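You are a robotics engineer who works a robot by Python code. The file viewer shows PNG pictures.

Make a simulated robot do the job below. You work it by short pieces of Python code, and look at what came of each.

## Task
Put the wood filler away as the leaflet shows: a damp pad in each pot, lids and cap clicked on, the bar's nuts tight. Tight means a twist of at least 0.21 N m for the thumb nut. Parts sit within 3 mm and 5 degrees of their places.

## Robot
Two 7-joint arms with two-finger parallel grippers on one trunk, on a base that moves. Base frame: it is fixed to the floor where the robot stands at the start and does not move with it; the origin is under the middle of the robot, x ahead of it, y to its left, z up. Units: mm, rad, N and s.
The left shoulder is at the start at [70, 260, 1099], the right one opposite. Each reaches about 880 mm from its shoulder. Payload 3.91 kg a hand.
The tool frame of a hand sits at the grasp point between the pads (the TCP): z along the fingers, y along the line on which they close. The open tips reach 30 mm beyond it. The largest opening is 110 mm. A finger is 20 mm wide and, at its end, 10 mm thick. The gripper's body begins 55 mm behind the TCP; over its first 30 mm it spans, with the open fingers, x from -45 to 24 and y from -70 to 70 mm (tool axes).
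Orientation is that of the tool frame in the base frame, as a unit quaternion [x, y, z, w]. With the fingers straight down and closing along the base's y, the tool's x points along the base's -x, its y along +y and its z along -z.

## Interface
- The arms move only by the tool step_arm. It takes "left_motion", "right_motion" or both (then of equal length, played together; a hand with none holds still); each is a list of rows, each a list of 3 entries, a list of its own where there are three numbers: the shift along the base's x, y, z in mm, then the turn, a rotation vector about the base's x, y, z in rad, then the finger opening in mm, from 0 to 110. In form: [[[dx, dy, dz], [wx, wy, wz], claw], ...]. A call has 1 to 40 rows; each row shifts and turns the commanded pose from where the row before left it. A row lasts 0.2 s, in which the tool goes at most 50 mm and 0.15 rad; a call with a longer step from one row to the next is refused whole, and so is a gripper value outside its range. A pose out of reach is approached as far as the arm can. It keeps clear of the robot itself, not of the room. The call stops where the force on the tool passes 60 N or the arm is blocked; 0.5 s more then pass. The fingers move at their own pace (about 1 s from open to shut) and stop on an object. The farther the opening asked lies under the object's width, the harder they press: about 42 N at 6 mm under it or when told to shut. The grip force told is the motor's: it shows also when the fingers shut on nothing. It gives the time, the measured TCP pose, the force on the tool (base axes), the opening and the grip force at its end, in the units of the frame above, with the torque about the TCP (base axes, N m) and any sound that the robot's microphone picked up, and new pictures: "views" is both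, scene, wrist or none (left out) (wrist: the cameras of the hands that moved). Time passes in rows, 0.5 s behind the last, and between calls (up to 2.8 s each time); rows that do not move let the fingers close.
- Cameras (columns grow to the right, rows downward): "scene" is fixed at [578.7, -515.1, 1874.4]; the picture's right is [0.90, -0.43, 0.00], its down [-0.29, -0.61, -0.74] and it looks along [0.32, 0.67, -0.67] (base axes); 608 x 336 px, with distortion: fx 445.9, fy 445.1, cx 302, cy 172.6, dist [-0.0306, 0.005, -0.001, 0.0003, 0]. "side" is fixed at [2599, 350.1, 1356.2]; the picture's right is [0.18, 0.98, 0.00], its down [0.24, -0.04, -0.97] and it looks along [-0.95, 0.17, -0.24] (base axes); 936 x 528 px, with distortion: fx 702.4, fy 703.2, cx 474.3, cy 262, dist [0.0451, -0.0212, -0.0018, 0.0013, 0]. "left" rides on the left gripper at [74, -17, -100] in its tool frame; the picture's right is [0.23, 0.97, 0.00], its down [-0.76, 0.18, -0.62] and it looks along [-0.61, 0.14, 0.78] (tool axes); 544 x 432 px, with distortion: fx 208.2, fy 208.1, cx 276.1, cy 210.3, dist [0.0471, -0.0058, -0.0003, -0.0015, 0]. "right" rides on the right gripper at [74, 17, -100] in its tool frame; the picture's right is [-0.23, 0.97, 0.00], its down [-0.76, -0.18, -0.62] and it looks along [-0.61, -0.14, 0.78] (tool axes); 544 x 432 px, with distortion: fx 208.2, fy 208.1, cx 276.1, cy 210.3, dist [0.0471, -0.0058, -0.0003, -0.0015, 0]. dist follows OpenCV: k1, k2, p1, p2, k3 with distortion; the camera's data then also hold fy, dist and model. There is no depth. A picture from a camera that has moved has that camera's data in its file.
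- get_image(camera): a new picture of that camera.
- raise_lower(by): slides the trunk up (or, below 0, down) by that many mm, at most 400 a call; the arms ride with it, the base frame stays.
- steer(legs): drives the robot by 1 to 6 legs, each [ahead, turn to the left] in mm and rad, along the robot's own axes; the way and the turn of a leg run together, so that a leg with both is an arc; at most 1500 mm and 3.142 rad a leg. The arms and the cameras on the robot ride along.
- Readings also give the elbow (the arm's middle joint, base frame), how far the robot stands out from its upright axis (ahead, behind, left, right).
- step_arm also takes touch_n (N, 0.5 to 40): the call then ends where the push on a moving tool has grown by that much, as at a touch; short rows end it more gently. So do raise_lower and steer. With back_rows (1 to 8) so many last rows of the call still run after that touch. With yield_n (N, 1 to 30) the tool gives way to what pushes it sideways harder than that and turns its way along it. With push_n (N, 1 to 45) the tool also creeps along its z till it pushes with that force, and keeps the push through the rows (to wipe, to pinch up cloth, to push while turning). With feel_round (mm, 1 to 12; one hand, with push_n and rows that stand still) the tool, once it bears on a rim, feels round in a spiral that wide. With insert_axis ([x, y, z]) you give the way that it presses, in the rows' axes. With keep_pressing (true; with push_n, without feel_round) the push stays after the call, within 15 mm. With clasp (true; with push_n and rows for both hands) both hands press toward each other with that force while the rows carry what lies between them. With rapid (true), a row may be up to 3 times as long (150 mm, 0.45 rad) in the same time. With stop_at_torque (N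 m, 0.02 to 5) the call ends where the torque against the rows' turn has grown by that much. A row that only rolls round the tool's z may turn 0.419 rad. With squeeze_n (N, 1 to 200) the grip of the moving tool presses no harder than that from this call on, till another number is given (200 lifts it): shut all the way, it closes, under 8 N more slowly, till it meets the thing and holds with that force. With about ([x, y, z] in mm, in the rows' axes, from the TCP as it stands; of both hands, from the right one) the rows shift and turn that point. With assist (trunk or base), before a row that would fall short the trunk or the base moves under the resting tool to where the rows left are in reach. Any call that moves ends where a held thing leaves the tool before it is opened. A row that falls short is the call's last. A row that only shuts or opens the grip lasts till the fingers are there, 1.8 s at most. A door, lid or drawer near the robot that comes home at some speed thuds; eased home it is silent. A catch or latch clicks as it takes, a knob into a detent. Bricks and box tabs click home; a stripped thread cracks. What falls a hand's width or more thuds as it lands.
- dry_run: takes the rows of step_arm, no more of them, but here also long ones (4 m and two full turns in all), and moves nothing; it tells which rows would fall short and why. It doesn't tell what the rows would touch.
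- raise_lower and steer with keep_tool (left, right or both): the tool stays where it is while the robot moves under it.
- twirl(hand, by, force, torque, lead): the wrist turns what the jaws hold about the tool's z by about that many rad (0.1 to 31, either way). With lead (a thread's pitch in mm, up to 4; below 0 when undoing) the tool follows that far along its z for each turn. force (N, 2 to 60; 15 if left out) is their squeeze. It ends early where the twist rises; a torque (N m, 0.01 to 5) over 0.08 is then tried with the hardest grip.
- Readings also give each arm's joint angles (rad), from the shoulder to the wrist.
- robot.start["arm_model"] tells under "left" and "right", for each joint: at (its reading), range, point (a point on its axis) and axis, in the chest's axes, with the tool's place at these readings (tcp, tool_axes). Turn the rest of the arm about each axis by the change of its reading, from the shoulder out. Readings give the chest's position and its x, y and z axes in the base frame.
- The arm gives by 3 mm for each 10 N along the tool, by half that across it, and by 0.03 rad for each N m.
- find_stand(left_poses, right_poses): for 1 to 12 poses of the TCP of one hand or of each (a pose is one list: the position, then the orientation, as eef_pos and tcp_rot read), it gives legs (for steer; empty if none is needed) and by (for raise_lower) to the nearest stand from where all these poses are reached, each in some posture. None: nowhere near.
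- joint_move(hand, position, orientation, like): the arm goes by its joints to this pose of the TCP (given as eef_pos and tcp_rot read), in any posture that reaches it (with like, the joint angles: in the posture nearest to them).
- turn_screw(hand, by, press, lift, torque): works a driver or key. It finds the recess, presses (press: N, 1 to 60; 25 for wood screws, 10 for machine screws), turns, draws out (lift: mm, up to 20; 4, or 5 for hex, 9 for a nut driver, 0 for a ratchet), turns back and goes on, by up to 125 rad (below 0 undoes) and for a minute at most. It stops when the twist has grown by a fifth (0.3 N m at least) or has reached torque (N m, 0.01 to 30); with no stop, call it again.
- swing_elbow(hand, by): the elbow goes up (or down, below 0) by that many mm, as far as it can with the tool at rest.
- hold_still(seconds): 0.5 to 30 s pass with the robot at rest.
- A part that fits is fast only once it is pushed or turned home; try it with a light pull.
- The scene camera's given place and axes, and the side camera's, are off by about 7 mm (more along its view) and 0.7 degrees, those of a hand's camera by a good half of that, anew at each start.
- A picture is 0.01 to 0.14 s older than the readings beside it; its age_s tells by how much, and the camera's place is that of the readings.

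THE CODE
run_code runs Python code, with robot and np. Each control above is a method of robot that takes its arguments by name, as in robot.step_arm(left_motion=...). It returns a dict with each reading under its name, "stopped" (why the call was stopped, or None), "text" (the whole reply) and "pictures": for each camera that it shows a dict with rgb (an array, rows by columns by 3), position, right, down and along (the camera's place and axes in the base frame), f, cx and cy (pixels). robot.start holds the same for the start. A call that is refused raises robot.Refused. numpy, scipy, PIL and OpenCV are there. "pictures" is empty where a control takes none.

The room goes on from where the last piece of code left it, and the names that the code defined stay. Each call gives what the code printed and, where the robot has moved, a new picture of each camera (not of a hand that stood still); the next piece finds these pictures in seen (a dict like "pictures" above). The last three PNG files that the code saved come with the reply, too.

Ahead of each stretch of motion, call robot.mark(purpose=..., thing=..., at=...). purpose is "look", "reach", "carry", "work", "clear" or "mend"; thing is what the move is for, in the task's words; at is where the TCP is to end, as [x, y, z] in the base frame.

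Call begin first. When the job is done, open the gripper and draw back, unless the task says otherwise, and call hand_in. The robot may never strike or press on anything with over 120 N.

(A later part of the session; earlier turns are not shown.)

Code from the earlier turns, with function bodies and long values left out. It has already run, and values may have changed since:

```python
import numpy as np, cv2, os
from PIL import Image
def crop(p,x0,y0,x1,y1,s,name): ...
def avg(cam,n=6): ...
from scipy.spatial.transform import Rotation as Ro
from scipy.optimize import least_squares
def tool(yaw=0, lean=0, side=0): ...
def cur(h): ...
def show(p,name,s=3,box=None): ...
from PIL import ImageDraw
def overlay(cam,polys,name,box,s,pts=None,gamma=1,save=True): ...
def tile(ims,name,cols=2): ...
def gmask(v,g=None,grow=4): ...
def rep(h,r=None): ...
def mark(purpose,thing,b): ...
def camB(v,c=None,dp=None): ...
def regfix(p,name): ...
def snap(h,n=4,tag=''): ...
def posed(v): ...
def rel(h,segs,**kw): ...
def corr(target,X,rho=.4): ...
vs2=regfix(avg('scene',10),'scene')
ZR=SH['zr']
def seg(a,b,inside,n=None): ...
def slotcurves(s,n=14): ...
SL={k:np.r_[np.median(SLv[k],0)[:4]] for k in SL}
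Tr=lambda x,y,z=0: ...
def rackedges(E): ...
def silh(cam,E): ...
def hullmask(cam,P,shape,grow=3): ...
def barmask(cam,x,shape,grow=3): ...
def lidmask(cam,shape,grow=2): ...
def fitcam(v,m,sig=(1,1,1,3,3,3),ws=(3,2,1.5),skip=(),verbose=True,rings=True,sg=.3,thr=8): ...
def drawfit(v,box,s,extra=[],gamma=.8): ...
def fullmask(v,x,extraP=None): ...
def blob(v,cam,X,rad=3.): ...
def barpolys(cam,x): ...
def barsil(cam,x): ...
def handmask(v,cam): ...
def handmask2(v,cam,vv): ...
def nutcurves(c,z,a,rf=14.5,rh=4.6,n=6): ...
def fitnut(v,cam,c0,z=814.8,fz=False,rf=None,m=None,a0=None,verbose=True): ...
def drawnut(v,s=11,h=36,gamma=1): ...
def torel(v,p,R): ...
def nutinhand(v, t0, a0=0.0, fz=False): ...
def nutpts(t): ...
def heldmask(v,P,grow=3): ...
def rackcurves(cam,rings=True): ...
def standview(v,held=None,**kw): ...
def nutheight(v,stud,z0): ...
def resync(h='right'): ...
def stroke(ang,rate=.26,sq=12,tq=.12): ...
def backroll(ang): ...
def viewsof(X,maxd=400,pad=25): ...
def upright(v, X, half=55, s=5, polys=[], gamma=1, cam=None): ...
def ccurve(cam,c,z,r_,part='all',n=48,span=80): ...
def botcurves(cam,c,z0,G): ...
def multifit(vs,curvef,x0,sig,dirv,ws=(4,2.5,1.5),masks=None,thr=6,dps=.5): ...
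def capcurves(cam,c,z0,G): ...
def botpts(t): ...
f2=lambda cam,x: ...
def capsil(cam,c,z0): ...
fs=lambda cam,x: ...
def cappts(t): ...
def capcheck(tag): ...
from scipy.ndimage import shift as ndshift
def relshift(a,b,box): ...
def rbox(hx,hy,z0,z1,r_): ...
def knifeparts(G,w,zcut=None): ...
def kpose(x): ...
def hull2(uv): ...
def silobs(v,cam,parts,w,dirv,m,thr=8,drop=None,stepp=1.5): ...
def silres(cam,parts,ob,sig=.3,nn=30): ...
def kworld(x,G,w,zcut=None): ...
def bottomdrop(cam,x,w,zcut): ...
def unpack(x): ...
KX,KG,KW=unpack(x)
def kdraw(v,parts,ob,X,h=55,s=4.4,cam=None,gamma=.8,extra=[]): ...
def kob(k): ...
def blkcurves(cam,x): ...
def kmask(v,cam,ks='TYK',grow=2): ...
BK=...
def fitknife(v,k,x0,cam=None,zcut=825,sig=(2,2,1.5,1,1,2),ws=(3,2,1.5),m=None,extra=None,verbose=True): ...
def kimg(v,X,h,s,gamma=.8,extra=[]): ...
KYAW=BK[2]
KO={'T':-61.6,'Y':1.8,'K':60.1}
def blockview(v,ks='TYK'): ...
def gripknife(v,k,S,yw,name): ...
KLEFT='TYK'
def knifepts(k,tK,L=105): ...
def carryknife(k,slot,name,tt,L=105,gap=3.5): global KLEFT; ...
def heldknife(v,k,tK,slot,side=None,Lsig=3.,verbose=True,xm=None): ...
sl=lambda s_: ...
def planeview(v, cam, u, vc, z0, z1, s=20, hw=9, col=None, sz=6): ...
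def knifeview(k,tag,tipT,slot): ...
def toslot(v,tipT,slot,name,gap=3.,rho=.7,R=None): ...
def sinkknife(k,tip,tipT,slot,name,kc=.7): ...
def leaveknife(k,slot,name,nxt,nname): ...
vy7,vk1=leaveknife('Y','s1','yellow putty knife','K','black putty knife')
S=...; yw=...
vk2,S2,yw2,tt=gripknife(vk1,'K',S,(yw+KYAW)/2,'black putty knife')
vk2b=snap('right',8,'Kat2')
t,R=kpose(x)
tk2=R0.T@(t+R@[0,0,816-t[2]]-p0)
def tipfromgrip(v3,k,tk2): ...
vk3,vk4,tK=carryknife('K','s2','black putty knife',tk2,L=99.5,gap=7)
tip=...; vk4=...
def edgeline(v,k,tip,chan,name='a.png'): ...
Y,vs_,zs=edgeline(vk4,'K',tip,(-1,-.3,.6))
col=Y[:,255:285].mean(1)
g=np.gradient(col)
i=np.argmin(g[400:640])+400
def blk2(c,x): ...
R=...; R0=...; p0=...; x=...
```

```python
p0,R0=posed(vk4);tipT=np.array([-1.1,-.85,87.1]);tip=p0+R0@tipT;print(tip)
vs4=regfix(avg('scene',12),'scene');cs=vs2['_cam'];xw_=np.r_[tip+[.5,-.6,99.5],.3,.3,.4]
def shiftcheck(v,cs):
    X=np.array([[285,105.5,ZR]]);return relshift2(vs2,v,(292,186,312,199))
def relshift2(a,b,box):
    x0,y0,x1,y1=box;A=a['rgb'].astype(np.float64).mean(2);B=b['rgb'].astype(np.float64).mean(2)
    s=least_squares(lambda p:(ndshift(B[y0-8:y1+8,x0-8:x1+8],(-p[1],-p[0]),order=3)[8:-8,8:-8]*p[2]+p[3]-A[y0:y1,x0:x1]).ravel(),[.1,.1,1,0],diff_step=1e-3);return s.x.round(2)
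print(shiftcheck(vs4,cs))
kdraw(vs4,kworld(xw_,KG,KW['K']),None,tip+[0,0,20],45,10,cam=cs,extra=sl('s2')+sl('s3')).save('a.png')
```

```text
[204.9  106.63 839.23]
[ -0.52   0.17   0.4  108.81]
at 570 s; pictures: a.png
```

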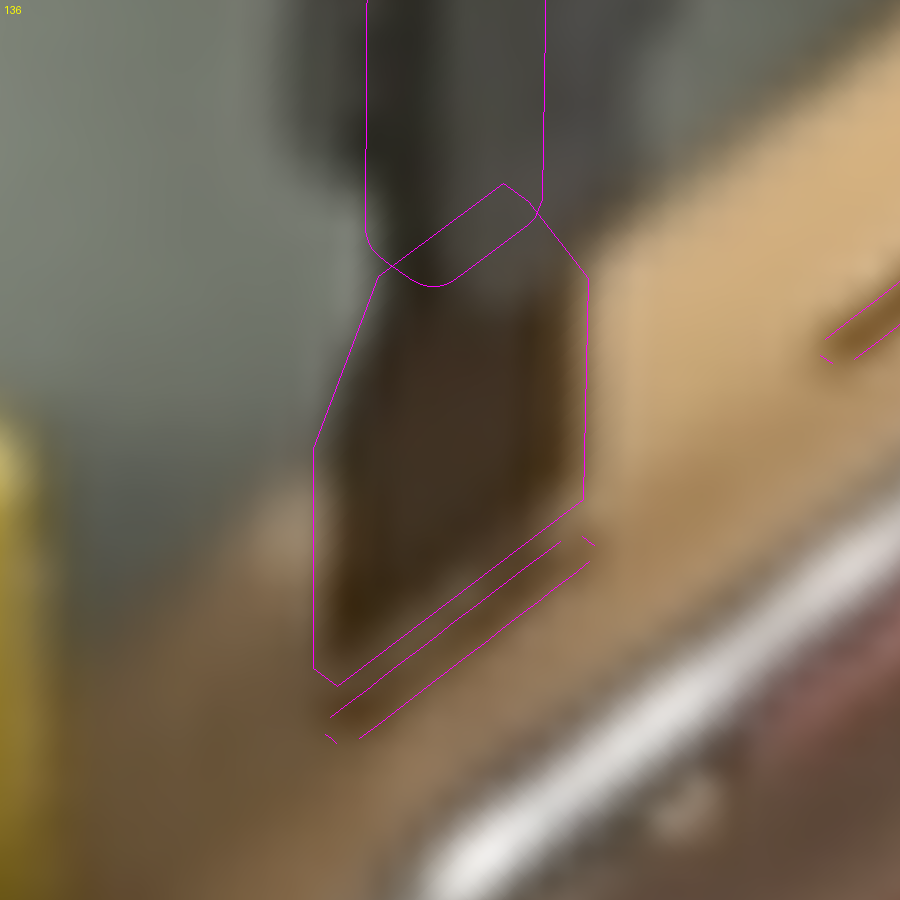

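```python
toslot(vk4,tipT,'s2','black putty knife',rho=.6);vk5,tip=knifeview('K','K5',tipT,'s2')
import shutil;shutil.copy('kv.png','kv0.png')
if np.abs(tip[:2]-SL['s2'][:2]).max()<.9:
    vk6,tip=sinkknife('K',tip,tipT,'s2','black putty knife')
```

```text
d [-0.27 -1.58 -4.44] [-0.45 -1.3  -4.44] [ 0.15 -0.3  -0.07]
right t 570.7 p [204.71 104.03 921.5 ] yaw 90.24 z [0.05 0.22] F [-0.13 -0.05 -0.4 ] M [-0.01  0.02 -0.02] w 11.5 gf 24.6
   meas-cmd [-2.11 -0.02 -1.11]
right t 570.7 p [204.71 104.03 921.5 ] yaw 90.24 z [0.05 0.22] F [-0.13 -0.05 -0.4 ] M [-0.01  0.02 -0.02] w 11.5 gf 24.6
tip [204.29 105.06 834.92] err [-0.79 -0.23] tilt [0.11 0.07] yaw 90.32 sd [0.24 0.28 0.24]
right t 575.0 p [206.54 104.2  898.2 ] yaw 90.24 z [0.05 0.22] F [-0.59  0.15  0.5 ] M [ 0.03 -0.01  0.01] w 11.5 gf 25.1
  >> stopped in row 19 (right hand): the force on the tool changed by as much as was asked; the commanded pose now lies on the row's line, as far along as the tool got ["stopped in row 19 (right hand): the force on the tool changed by as much as was asked; the commanded pose now lies on the row's line, as far along as the tool got"]
   meas-cmd [-0.84 -0.01 -1.4 ]
stopped in row 19 (right hand): the force on the tool changed by as much as was asked; the commanded pose now lies on the row's line, as far along as the tool got
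right t 575.0 p [206.54 104.2  898.2 ] yaw 90.24 z [0.05 0.22] F [-0.59  0.15  0.5 ] M [ 0.03 -0.01  0.01] w 11.5 gf 25.1
tip [205.38 105.62 809.7 ] err [0.3  0.34] tilt [0.11 0.19] yaw 90.31 sd [0.17 0.17 0.2 ]
at 575 s; pictures: scene, right, side, kv0.png, kv.png
```

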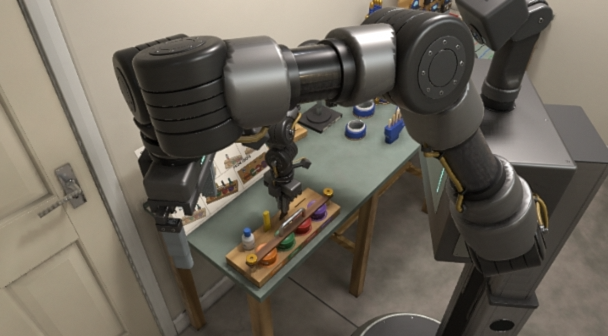

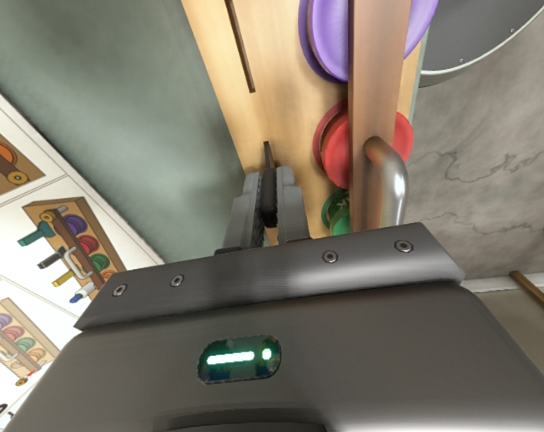

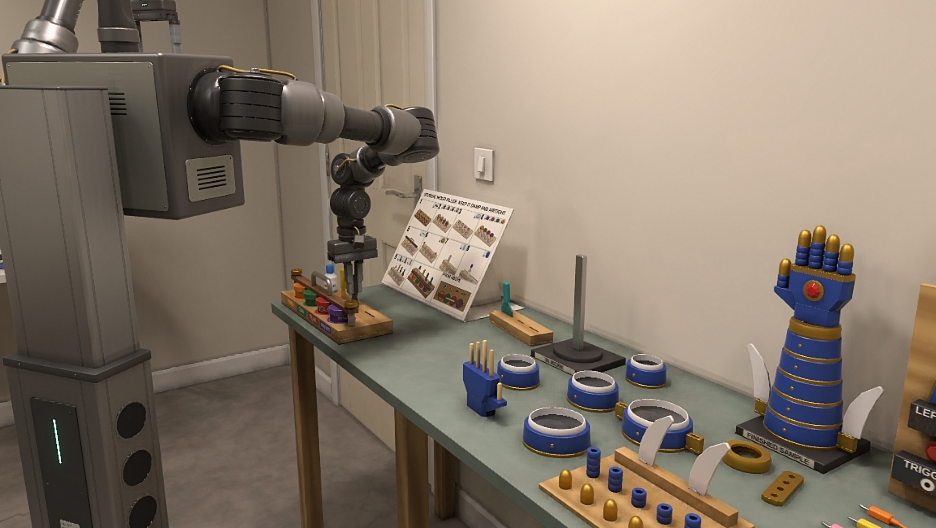

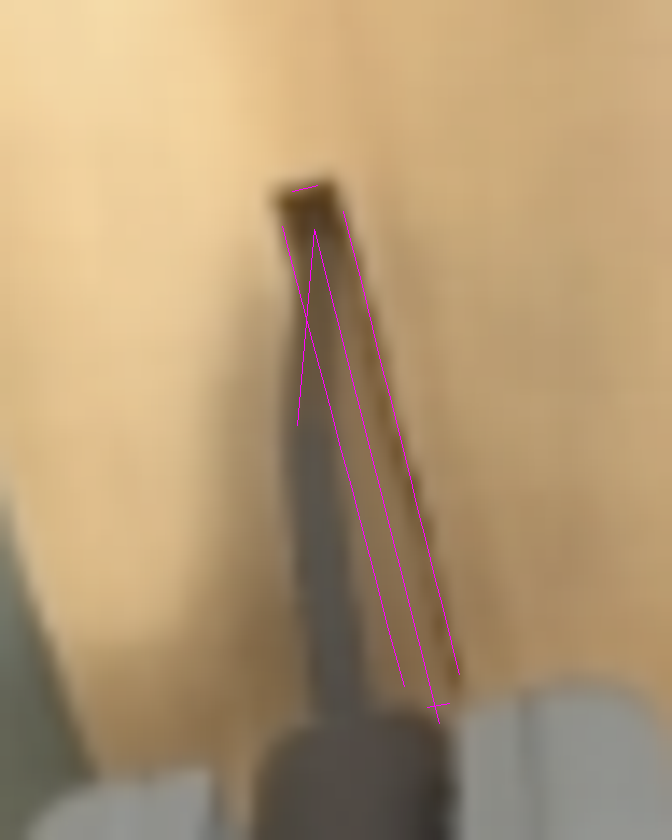

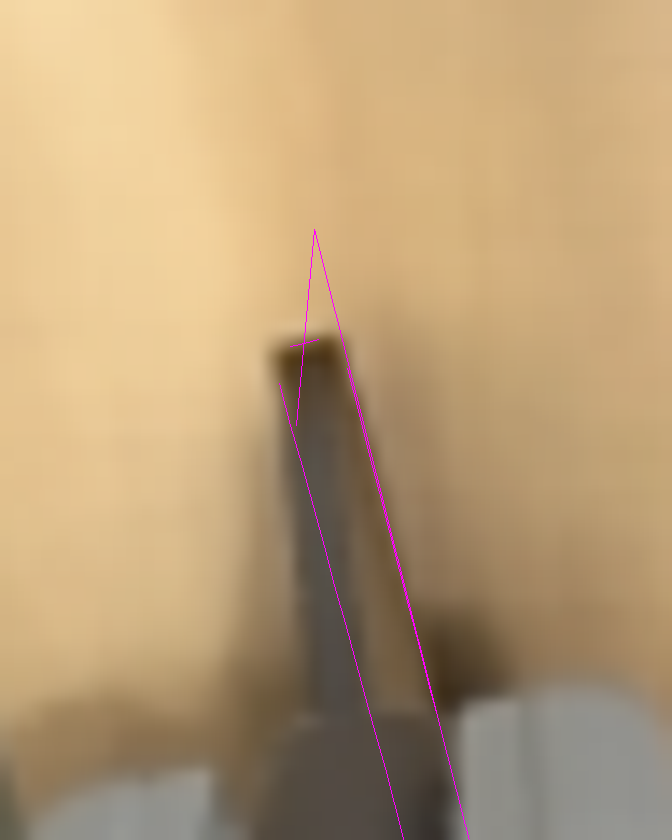

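```python
vk7,vt1=leaveknife('K','s2','black putty knife','T','teal putty knife')
def blockview(v,ks='TYK'):
    x,cs_,obs=multifit([v],lambda c,x:blkcurves(c,np.r_[x[:2],x[2],BK[3:]]),BK[:3],[2,2,.3],(-1,.1,.8),masks=[gmask(v)|kmask(v,camB(v),ks,3)],ws=(3,1.5),dps=.01)
    R=Ro.from_euler('z',x[2],degrees=True).as_matrix();print([(o[0],len(o[1])) for o in obs[0]]);return {k:x[:2]+(R@[KO[k],0,0])[:2] for k in KO},x[2]
if vt1 is not None:
    show(vt1,'a.png',2);S,yw=blockview(vt1,KLEFT)
    x=fitknife(vt1,'T',np.r_[KX['T'][:2],905.2,yw,0,2.9],sig=(1,1,.3,.5,.5,1),ws=(3,1.5));t,R=kpose(x);print('slot',S['T'],'blade at 816',(t+R@[0,0,816-t[2]]).round(2))
    tile([kimg(vt1,[*x[:2],870],45,9),overlay(camB(vk7),[],'',(225,130,315,240),7.3,None,.8,False)],'b.png',2)
```

```text
right t 575.5 p [207.29 104.41 896.1 ] yaw 90.24 z [0.05 0.22] F [ 0.02 -0.45  0.5 ] M [-0.01 -0.01  0.  ] w 30.3 gf 0.0
   meas-cmd [-0.09  0.21 -3.5 ]
right t 575.5 p [207.29 104.41 896.1 ] yaw 90.24 z [0.05 0.22] F [ 0.02 -0.45  0.5 ] M [-0.01 -0.01  0.  ] w 30.3 gf 0.0
{'leaf': (38, 'hand', 13), 'pots': (48, 'hand', 0), 'bar': (35, 'hand', 0), 'kT': (6, 'hand', 11), 'pY': (54, 'hand', 0), 'pK': (5, 'hand', 0)} ikerr 0.0 q [ 1.51  0.74 -2.13  0.82 -1.08  0.35  0.92]
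elbow [ 531.11  178.9  1283.53] j5 [ 431.55  369.49 1190.73] j6 [ 450.34  388.75 1117.98] reach 623.385046383464
clear {'leaf': (38, 16), 'pots': (16, 0), 'bar': (29, 0), 'rack': (34, 0), 'kT': (6, 14), 'pY': (44, 0), 'pK': (4, 0)}
right t 579.0 p [451.37 386.86 925.9 ] yaw 83.49 z [ 0.27 -0.31] F [-0.12 -0.27  0.2 ] M [-0.   -0.03  0.03] w 34.3 gf 0.0
   meas-cmd [ 0.48 -1.8  -3.85]
None
right t 579.0 p [451.37 386.86 925.9 ] yaw 83.49 z [ 0.27 -0.31] F [-0.12 -0.27  0.2 ] M [-0.   -0.03  0.03] w 34.3 gf 0.0
[1.489, 0.738, -2.086, 0.813, -1.101, 0.332, 0.895]
[512.24 382.36  -6.8 ] +- [0.22 0.08 0.11] rms 0.23
[('b', 41), ('f', 36), ('l', 4)]
T [450.8  385.62 903.15 -10.35   0.83   3.73] +- [1.01 0.41 1.51 1.1  0.91 0.35] [64, 0] rms 1.41
slot [451.07 389.66] blade at 816 [449.54 391.28 816.19]
at 579 s; pictures: scene, right, side, a.png, b.png
```

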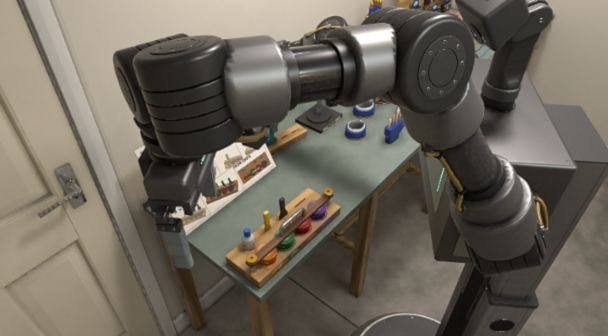

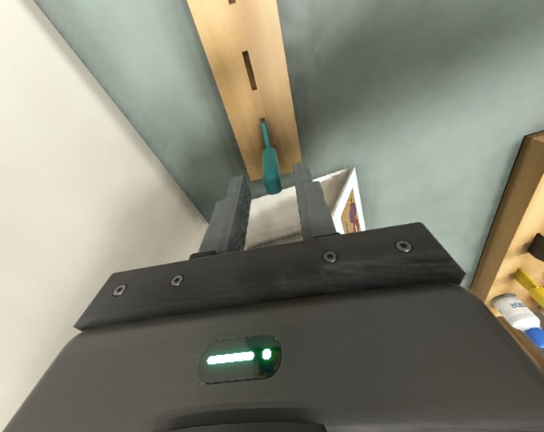

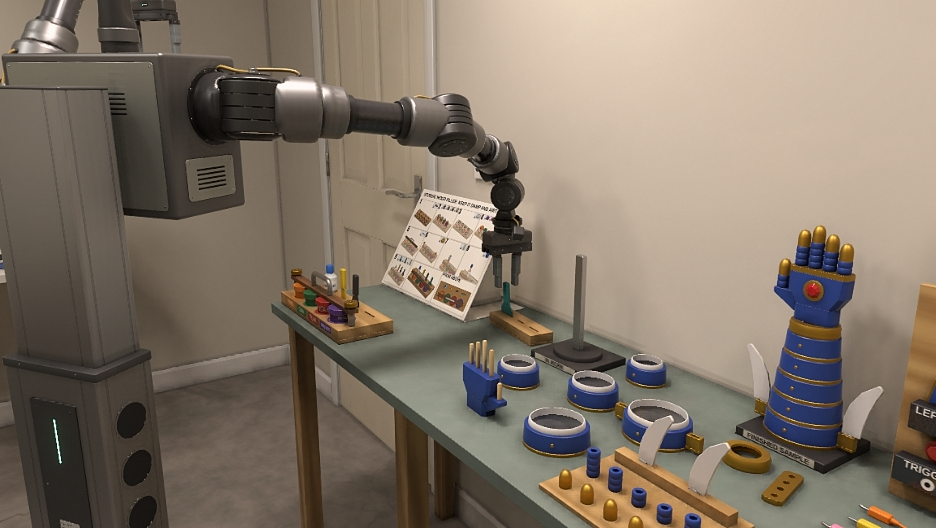

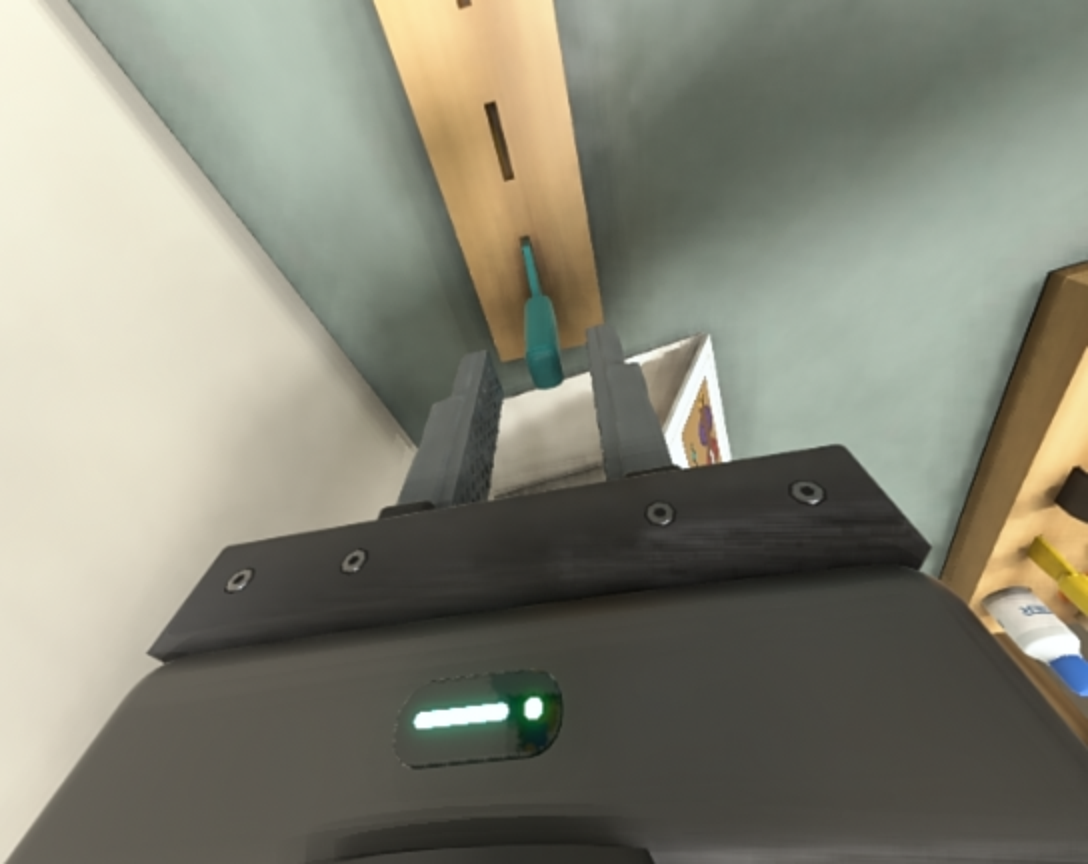

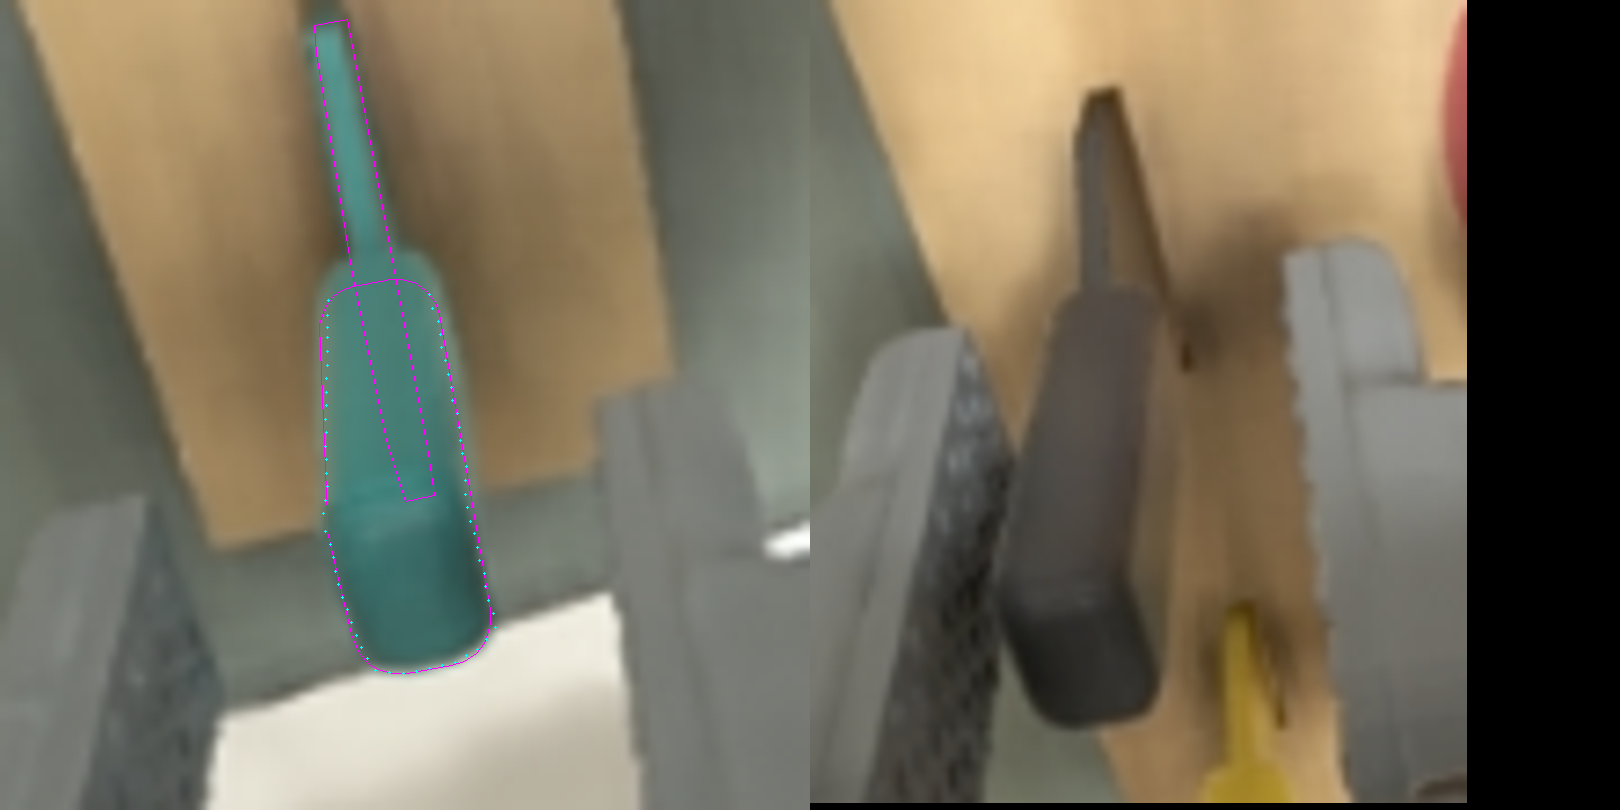

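```python
R=tool(90+yw);d,rv=torel(vt1,[*S['T'],893],R);d[:2]=corr(S['T'],posed(vt1)[0],rho=.45);print('d',d,np.degrees(rv))
mark('reach','teal putty knife',[*S['T'],893])
r=rel('right',[(d*[1,1,.6],3,32,rv),(d*[0,0,.4],3,29)]);print(r['stopped']);rep('right')
vt2=snap('right',8,'Tat')
def blk3(c,x):
    cs=blkcurves(c,np.r_[x[:3],BK[3:]]);R=Ro.from_euler('z',x[2],degrees=True).as_matrix();cc=np.r_[x[:2],0]+R@[KO['Y'],0,0]
    for k,(P,Pn,Pc) in slotcurves(np.r_[cc[:2],12.74,2.08,np.radians(x[2])]).items(): cs['y'+k]=tuple(q+[0,0,BK[5]-ZR] for q in(P,Pn,Pc))
    return cs
D3={**{k:(-1,.1,.8) for k in 'bflr'},**{'y'+k:(1,.8,.5) for k in 'bflr'}}
def slotintool(v):
    x,cs_,obs=multifit([v],blk3,BK[:3],[2,2,.3],D3,masks=[gmask(v)|kmask(v,camB(v),'T',3)],ws=(3,1.5),dps=.01)
    R=Ro.from_euler('z',x[2],degrees=True).as_matrix();p0,R0=posed(v);tt=R0.T@(np.r_[x[:2],805.7]+R@[KO['T'],0,0]-p0);print(v['tag'],'slot in tool',tt.round(2),p0.round(2),[(o[0],len(o[1])) for o in obs[0]]);return tt
slotintool(vt1);tt=slotintool(vt2);crop(vt2,215,100,325,250,6,'b.png')
```

```text
d [  0.35   1.72 -32.97] [ 0.24  0.26 -0.2 ]
right t 580.6 p [450.46 389.23 893.5 ] yaw 82.80 z [0.03 0.11] F [-0.43 -0.47  0.4 ] M [ 0.    0.03 -0.03] w 29.6 gf 0.1
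   meas-cmd [-0.78 -1.14 -3.28]
None
right t 580.6 p [450.46 389.23 893.5 ] yaw 82.80 z [0.03 0.11] F [-0.43 -0.47  0.4 ] M [ 0.    0.03 -0.03] w 29.6 gf 0.1
[512.28 382.36  -6.8 ] +- [0.16 0.06 0.1 ] rms 0.55
Thover slot in tool [ -0.81  -3.02 120.25] [451.03 387.05 925.97] [('b', 41), ('f', 36), ('l', 4), ('yf', 14), ('yb', 14), ('yl', 3), ('yr', 3)]
[511.5  381.78  -6.88] +- [0.15 0.06 0.1 ] rms 0.64
Tat slot in tool [-0.11  1.03 87.82] [450.5  390.02 893.52] [('b', 35), ('f', 32), ('yf', 14), ('yb', 14), ('yl', 3), ('yr', 3)]
at 581 s; pictures: scene, right, side, b.png
```

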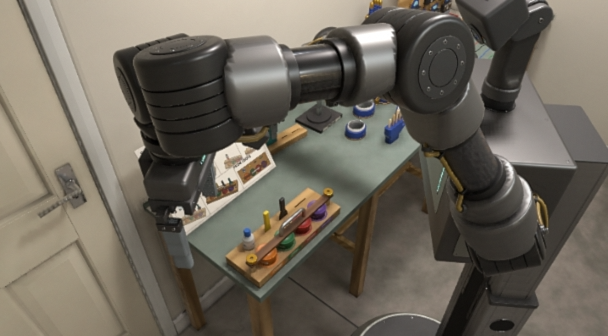

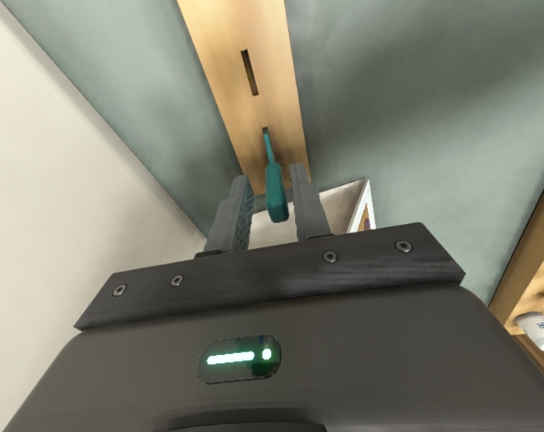

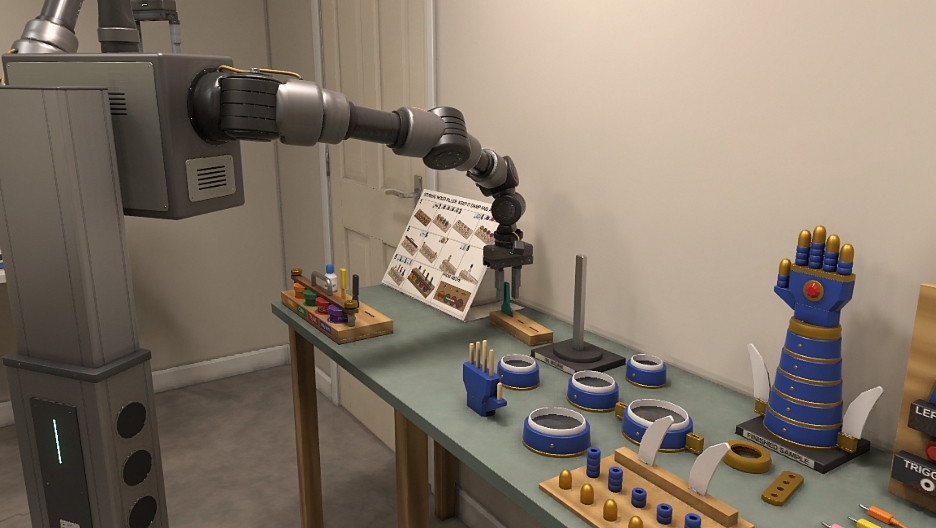

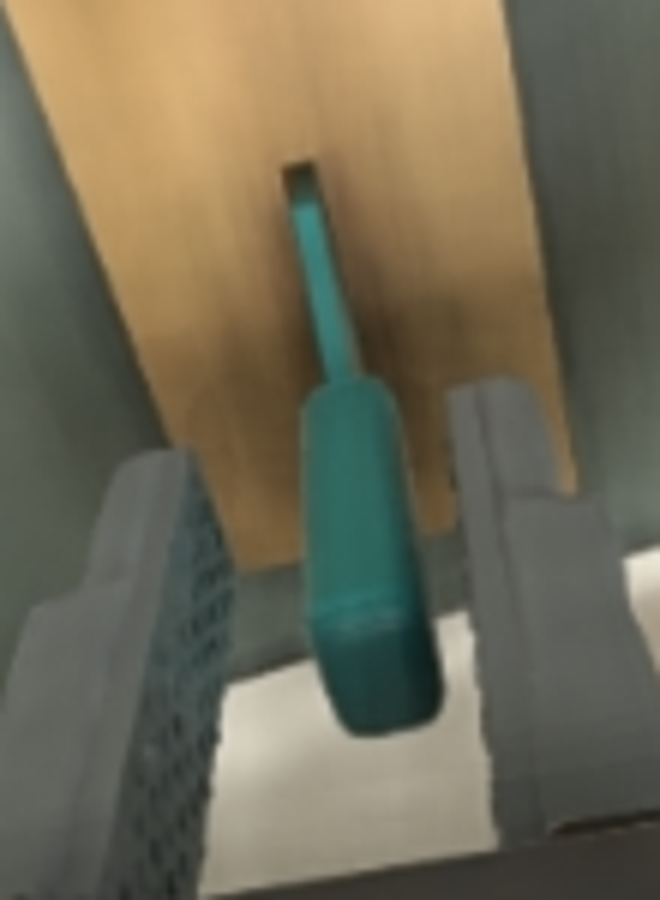

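```python
vt3,vt4,tK=carryknife('T','s3','teal putty knife',tt,L=99.5,gap=7)
if vt4 is not None:
    t3=slotintool(vt3);tipT=np.array([t3[0]-.3,0,t3[2]]);print(tipT)
    vt4,tip=knifeview('T','T4',tipT,'s3')
    Y,vs_,zs=edgeline(vt4,'T',tip,(-1,.3,.6))
    vs4=regfix(avg('scene',12),'scene');cs=vs2['_cam'];xw_=np.r_[tip+[0,0,99.5],.3,0,0]
    kdraw(vs4,kworld(xw_,KG,KW['T']),None,tip+[0,0,20],45,10,cam=cs,extra=sl('s2')+sl('s3')).save('b.png')
```

```text
right t 581.7 p [450.31 391.6  894.4 ] yaw 82.80 z [0.03 0.11] F [-0.12 -0.27  1.4 ] M [-0.02  0.02 -0.04] w 11.2 gf 22.7
   meas-cmd [-0.93  1.22 -2.38]
right t 581.7 p [450.31 391.6  894.4 ] yaw 82.80 z [0.03 0.11] F [-0.12 -0.27  1.4 ] M [-0.02  0.02 -0.04] w 11.2 gf 22.7
top in tool [ -0.11   0.   -10.97]
hover [285.2  105.5  927.32]
clear {'leaf': (35, 5), 'pots': (38, 16), 'rack': (7, 16), 'pK': (37, 16)}
right t 585.6 p [284.71 105.96 926.3 ] yaw 90.37 z [-0.09  0.14] F [-0.58  0.91 -0.1 ] M [ 0.01  0.05 -0.01] w 11.1 gf 22.5
   meas-cmd [-1.44  0.49 -3.27]
None
right t 585.6 p [284.71 105.96 926.3 ] yaw 90.37 z [-0.09  0.14] F [-0.58  0.91 -0.1 ] M [ 0.01  0.05 -0.01] w 11.1 gf 22.5
[1.489, 0.632, -1.941, 1.946, -1.199, -0.213, 1.887]
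[511.1  382.85  -7.07] +- [0.16 0.06 0.09] rms 0.69
Tgrip slot in tool [ 0.89  0.67 88.52] [449.2  391.01 894.23] [('b', 35), ('f', 39), ('yf', 14), ('yb', 14), ('yl', 3), ('yr', 3)]
[ 0.59  0.   88.52]
tip [284.99 107.1  838.39] err [-0.1  1.6] tilt [-0.1   0.04] yaw 90.43 sd [0.33 0.31 0.3 ]
30 peak 107.61 far side edge 109.61 near side edge 105.65
24 peak 107.71 far side edge 109.95 near side edge 105.85
18 peak 107.58 far side edge 109.41 near side edge 106.11
12 peak 107.55 far side edge 109.61 near side edge 106.31
8 peak 107.48 far side edge 108.95 near side edge 106.41
5 peak 107.51 far side edge 109.08 near side edge 106.55
3 peak 107.41 far side edge 109.11 near side edge 106.45
at 586 s; pictures: scene, right, side, kv.png, a.png, b.png
```

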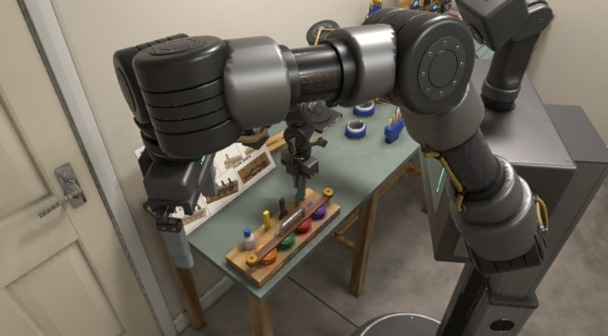

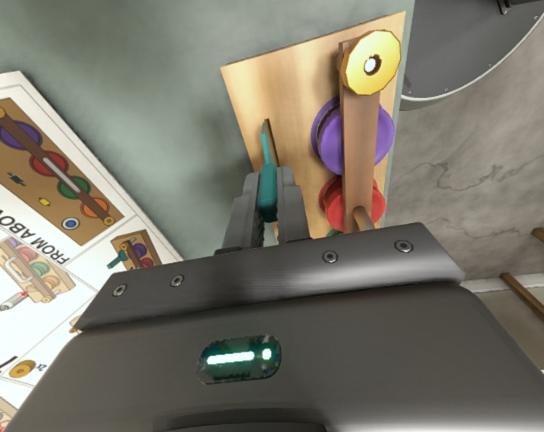

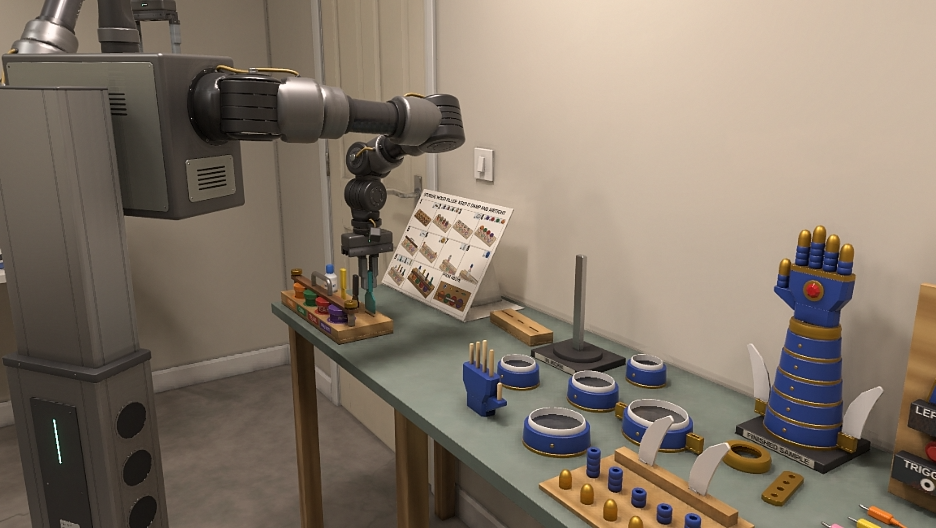

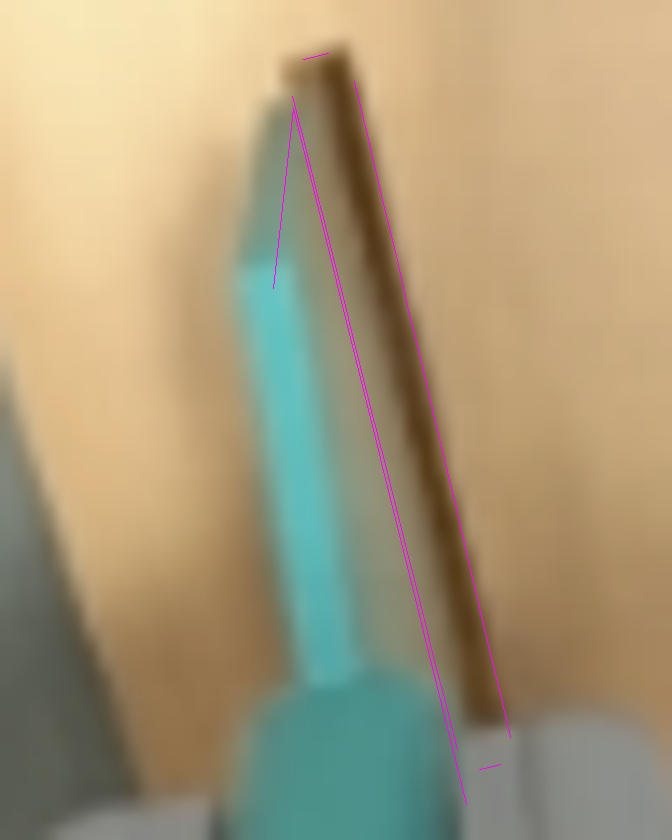

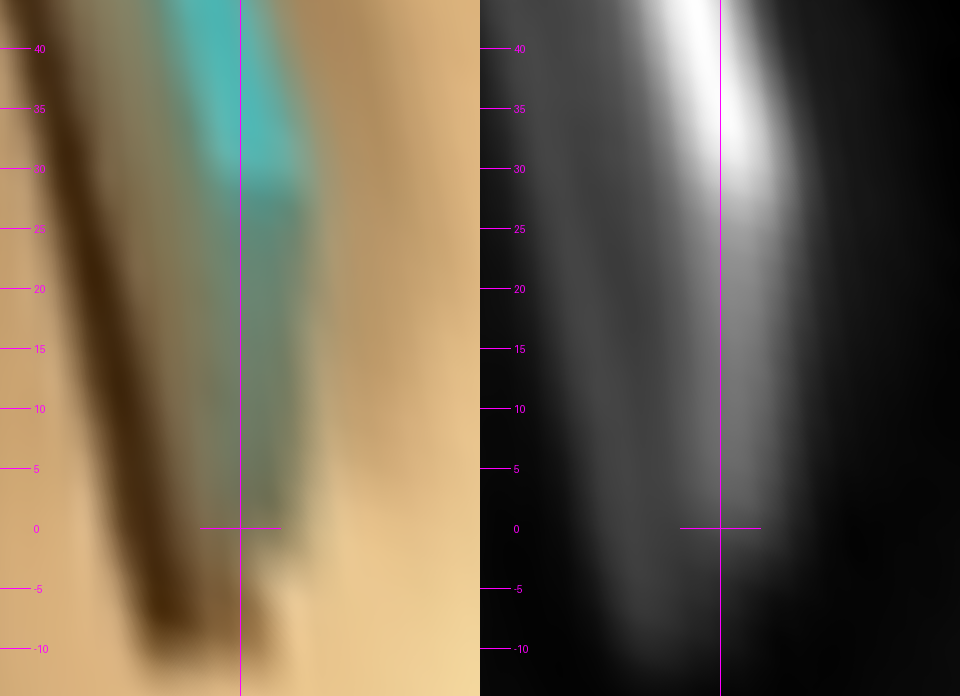

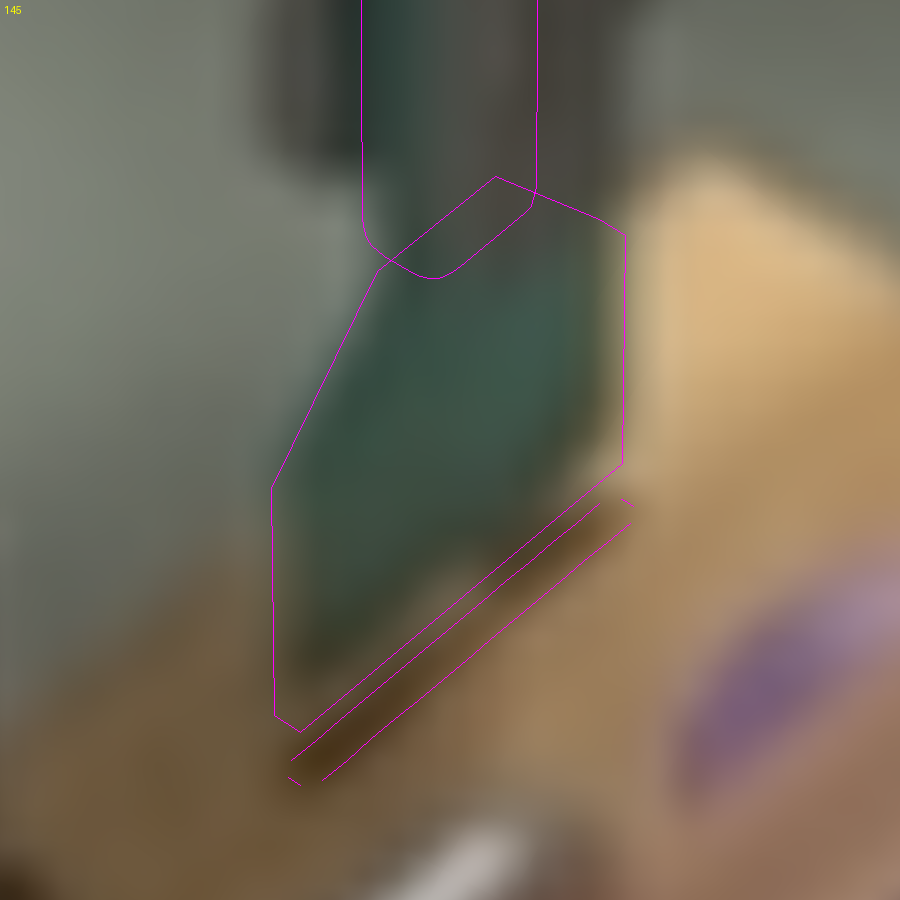

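```python
tipT=np.array([1.1,-.4,88.3])
toslot(vt4,tipT,'s3','teal putty knife',rho=.6);vt5,tip=knifeview('T','T5',tipT,'s3');shutil.copy('kv.png','kv0.png')
if np.abs(tip[:2]-SL['s3'][:2]).max()<.9:
    vt6,tip=sinkknife('T',tip,tipT,'s3','teal putty knife')
```

```text
d [-0.57 -1.93 -3.83] [-0.95 -1.28 -3.83] [-0.04 -0.1  -0.21]
right t 586.6 p [284.75 105.06 923.4 ] yaw 90.01 z [0.05 0.22] F [-0.21 -0.23 -0.2 ] M [-0.   -0.01  0.  ] w 11.1 gf 22.3
   meas-cmd [-0.45  0.87 -2.34]
right t 586.6 p [284.75 105.06 923.4 ] yaw 90.01 z [0.05 0.22] F [-0.21 -0.23 -0.2 ] M [-0.   -0.01  0.  ] w 11.1 gf 22.3
tip [284.98 105.9  835.4 ] err [-0.11  0.4 ] tilt [-0.02  0.07] yaw 89.92 sd [0.33 0.29 0.28]
right t 588.0 p [283.84 103.5  920.7 ] yaw 90.01 z [0.02 0.11] F [-0.44 -0.24  0.5 ] M [ 0.01 -0.02 -0.01] w 11.1 gf 22.7
  >> stopped in row 5 (right hand): the force on the tool changed by as much as was asked; the commanded pose now lies on the row's line, as far along as the tool got ["stopped in row 5 (right hand): the force on the tool changed by as much as was asked; the commanded pose now lies on the row's line, as far along as the tool got"]
   meas-cmd [-1.44 -0.41 -2.64]
stopped in row 5 (right hand): the force on the tool changed by as much as was asked; the commanded pose now lies on the row's line, as far along as the tool got
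right t 588.0 p [283.84 103.5  920.7 ] yaw 90.01 z [0.02 0.11] F [-0.44 -0.24  0.5 ] M [ 0.01 -0.02 -0.01] w 11.1 gf 22.7
tip [284.87 104.42 832.31] err [-0.21 -1.08] tilt [-0.    0.04] yaw 89.95 sd [0.31 0.28 0.29]
at 588 s; pictures: scene, right, side, kv0.png, kv.png
```

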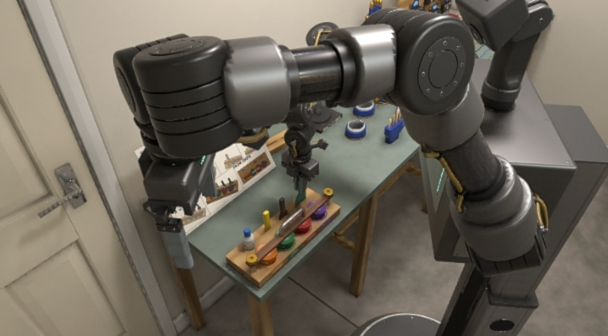

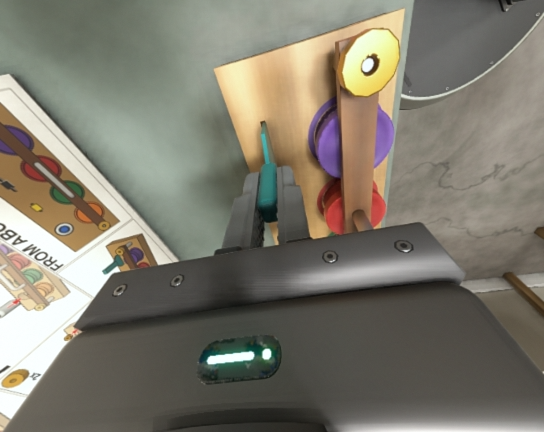

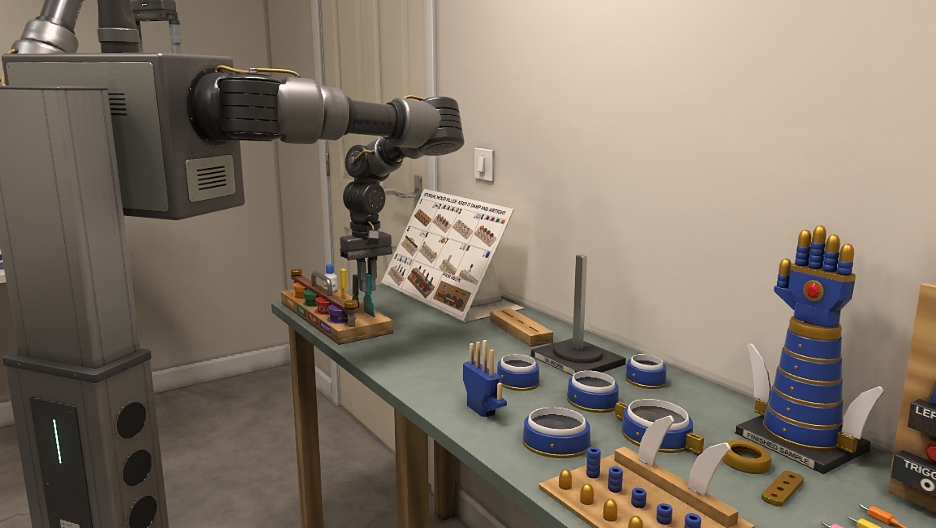

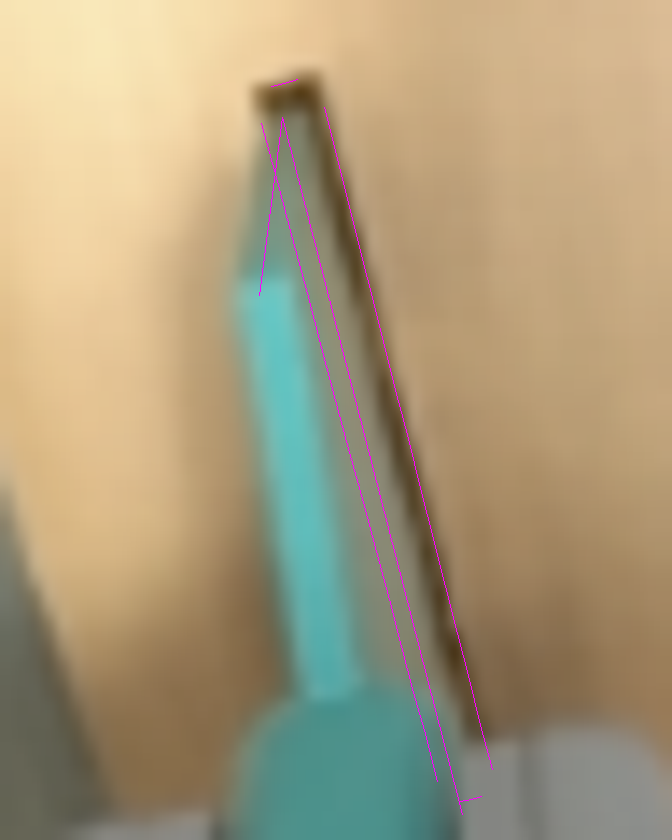

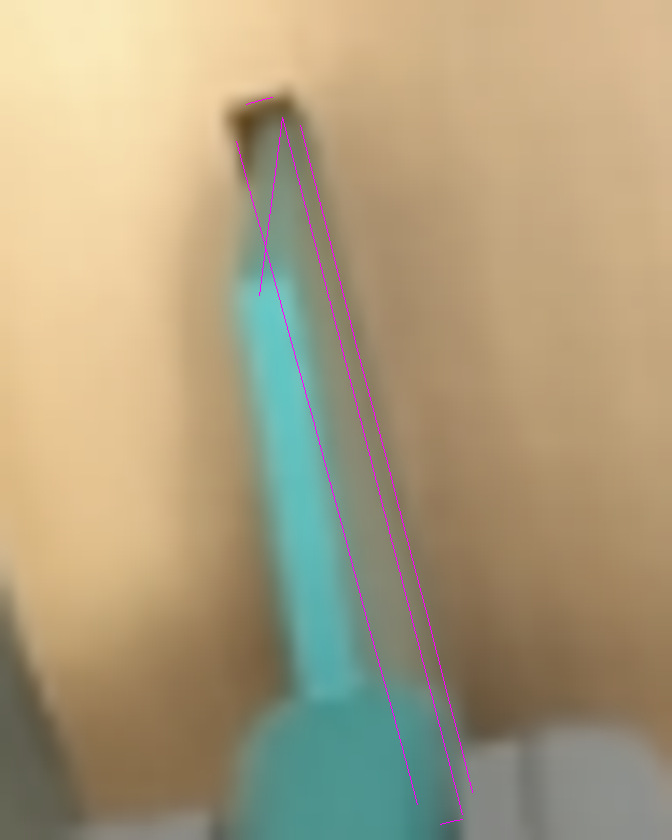

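```python
mark('mend','teal putty knife',cur('right')[0]+[0,1.1,.5])
r=rel('right',[([.1,1.1,.6],2,0,[0,0,np.radians(.25)])]);vt7,tip=knifeview('T','T7',tipT,'s3');shutil.copy('kv.png','kv0.png')
if np.abs(tip[:2]-SL['s3'][:2]).max()<.75:
    vt8,tip=sinkknife('T',tip,tipT,'s3','teal putty knife',kc=.5)
```

```text
right t 588.7 p [284.06 105.48 922.1 ] yaw 90.37 z [-0.11  0.02] F [ 0.14 -0.17  0.5 ] M [-0.01 -0.02  0.01] w 11.1 gf 22.6
   meas-cmd [-1.32  0.47 -1.84]
tip [285.65 105.43 833.14] err [ 0.56 -0.07] tilt [-0.03  0.03] yaw 90.28 sd [0.33 0.28 0.29]
right t 590.3 p [283.58 104.16 920.5 ] yaw 90.37 z [-0.11  0.02] F [ 0.36  0.06 -0.2 ] M [-0.   -0.01 -0.02] w 11.1 gf 22.5
  >> stopped in row 6 (right hand): the force on the tool changed by as much as was asked; the commanded pose now lies on the row's line, as far along as the tool got ["stopped in row 6 (right hand): the force on the tool changed by as much as was asked; the commanded pose now lies on the row's line, as far along as the tool got"]
   meas-cmd [-1.52 -0.89 -2.89]
stopped in row 6 (right hand): the force on the tool changed by as much as was asked; the commanded pose now lies on the row's line, as far along as the tool got
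right t 590.3 p [283.58 104.16 920.5 ] yaw 90.37 z [-0.11  0.02] F [ 0.36  0.06 -0.2 ] M [-0.   -0.01 -0.02] w 11.1 gf 22.5
tip [284.48 104.39 832.34] err [-0.61 -1.11] tilt [-0.1  -0.01] yaw 90.42 sd [0.3  0.28 0.29]
at 590 s; pictures: scene, side, kv0.png, kv.png
```

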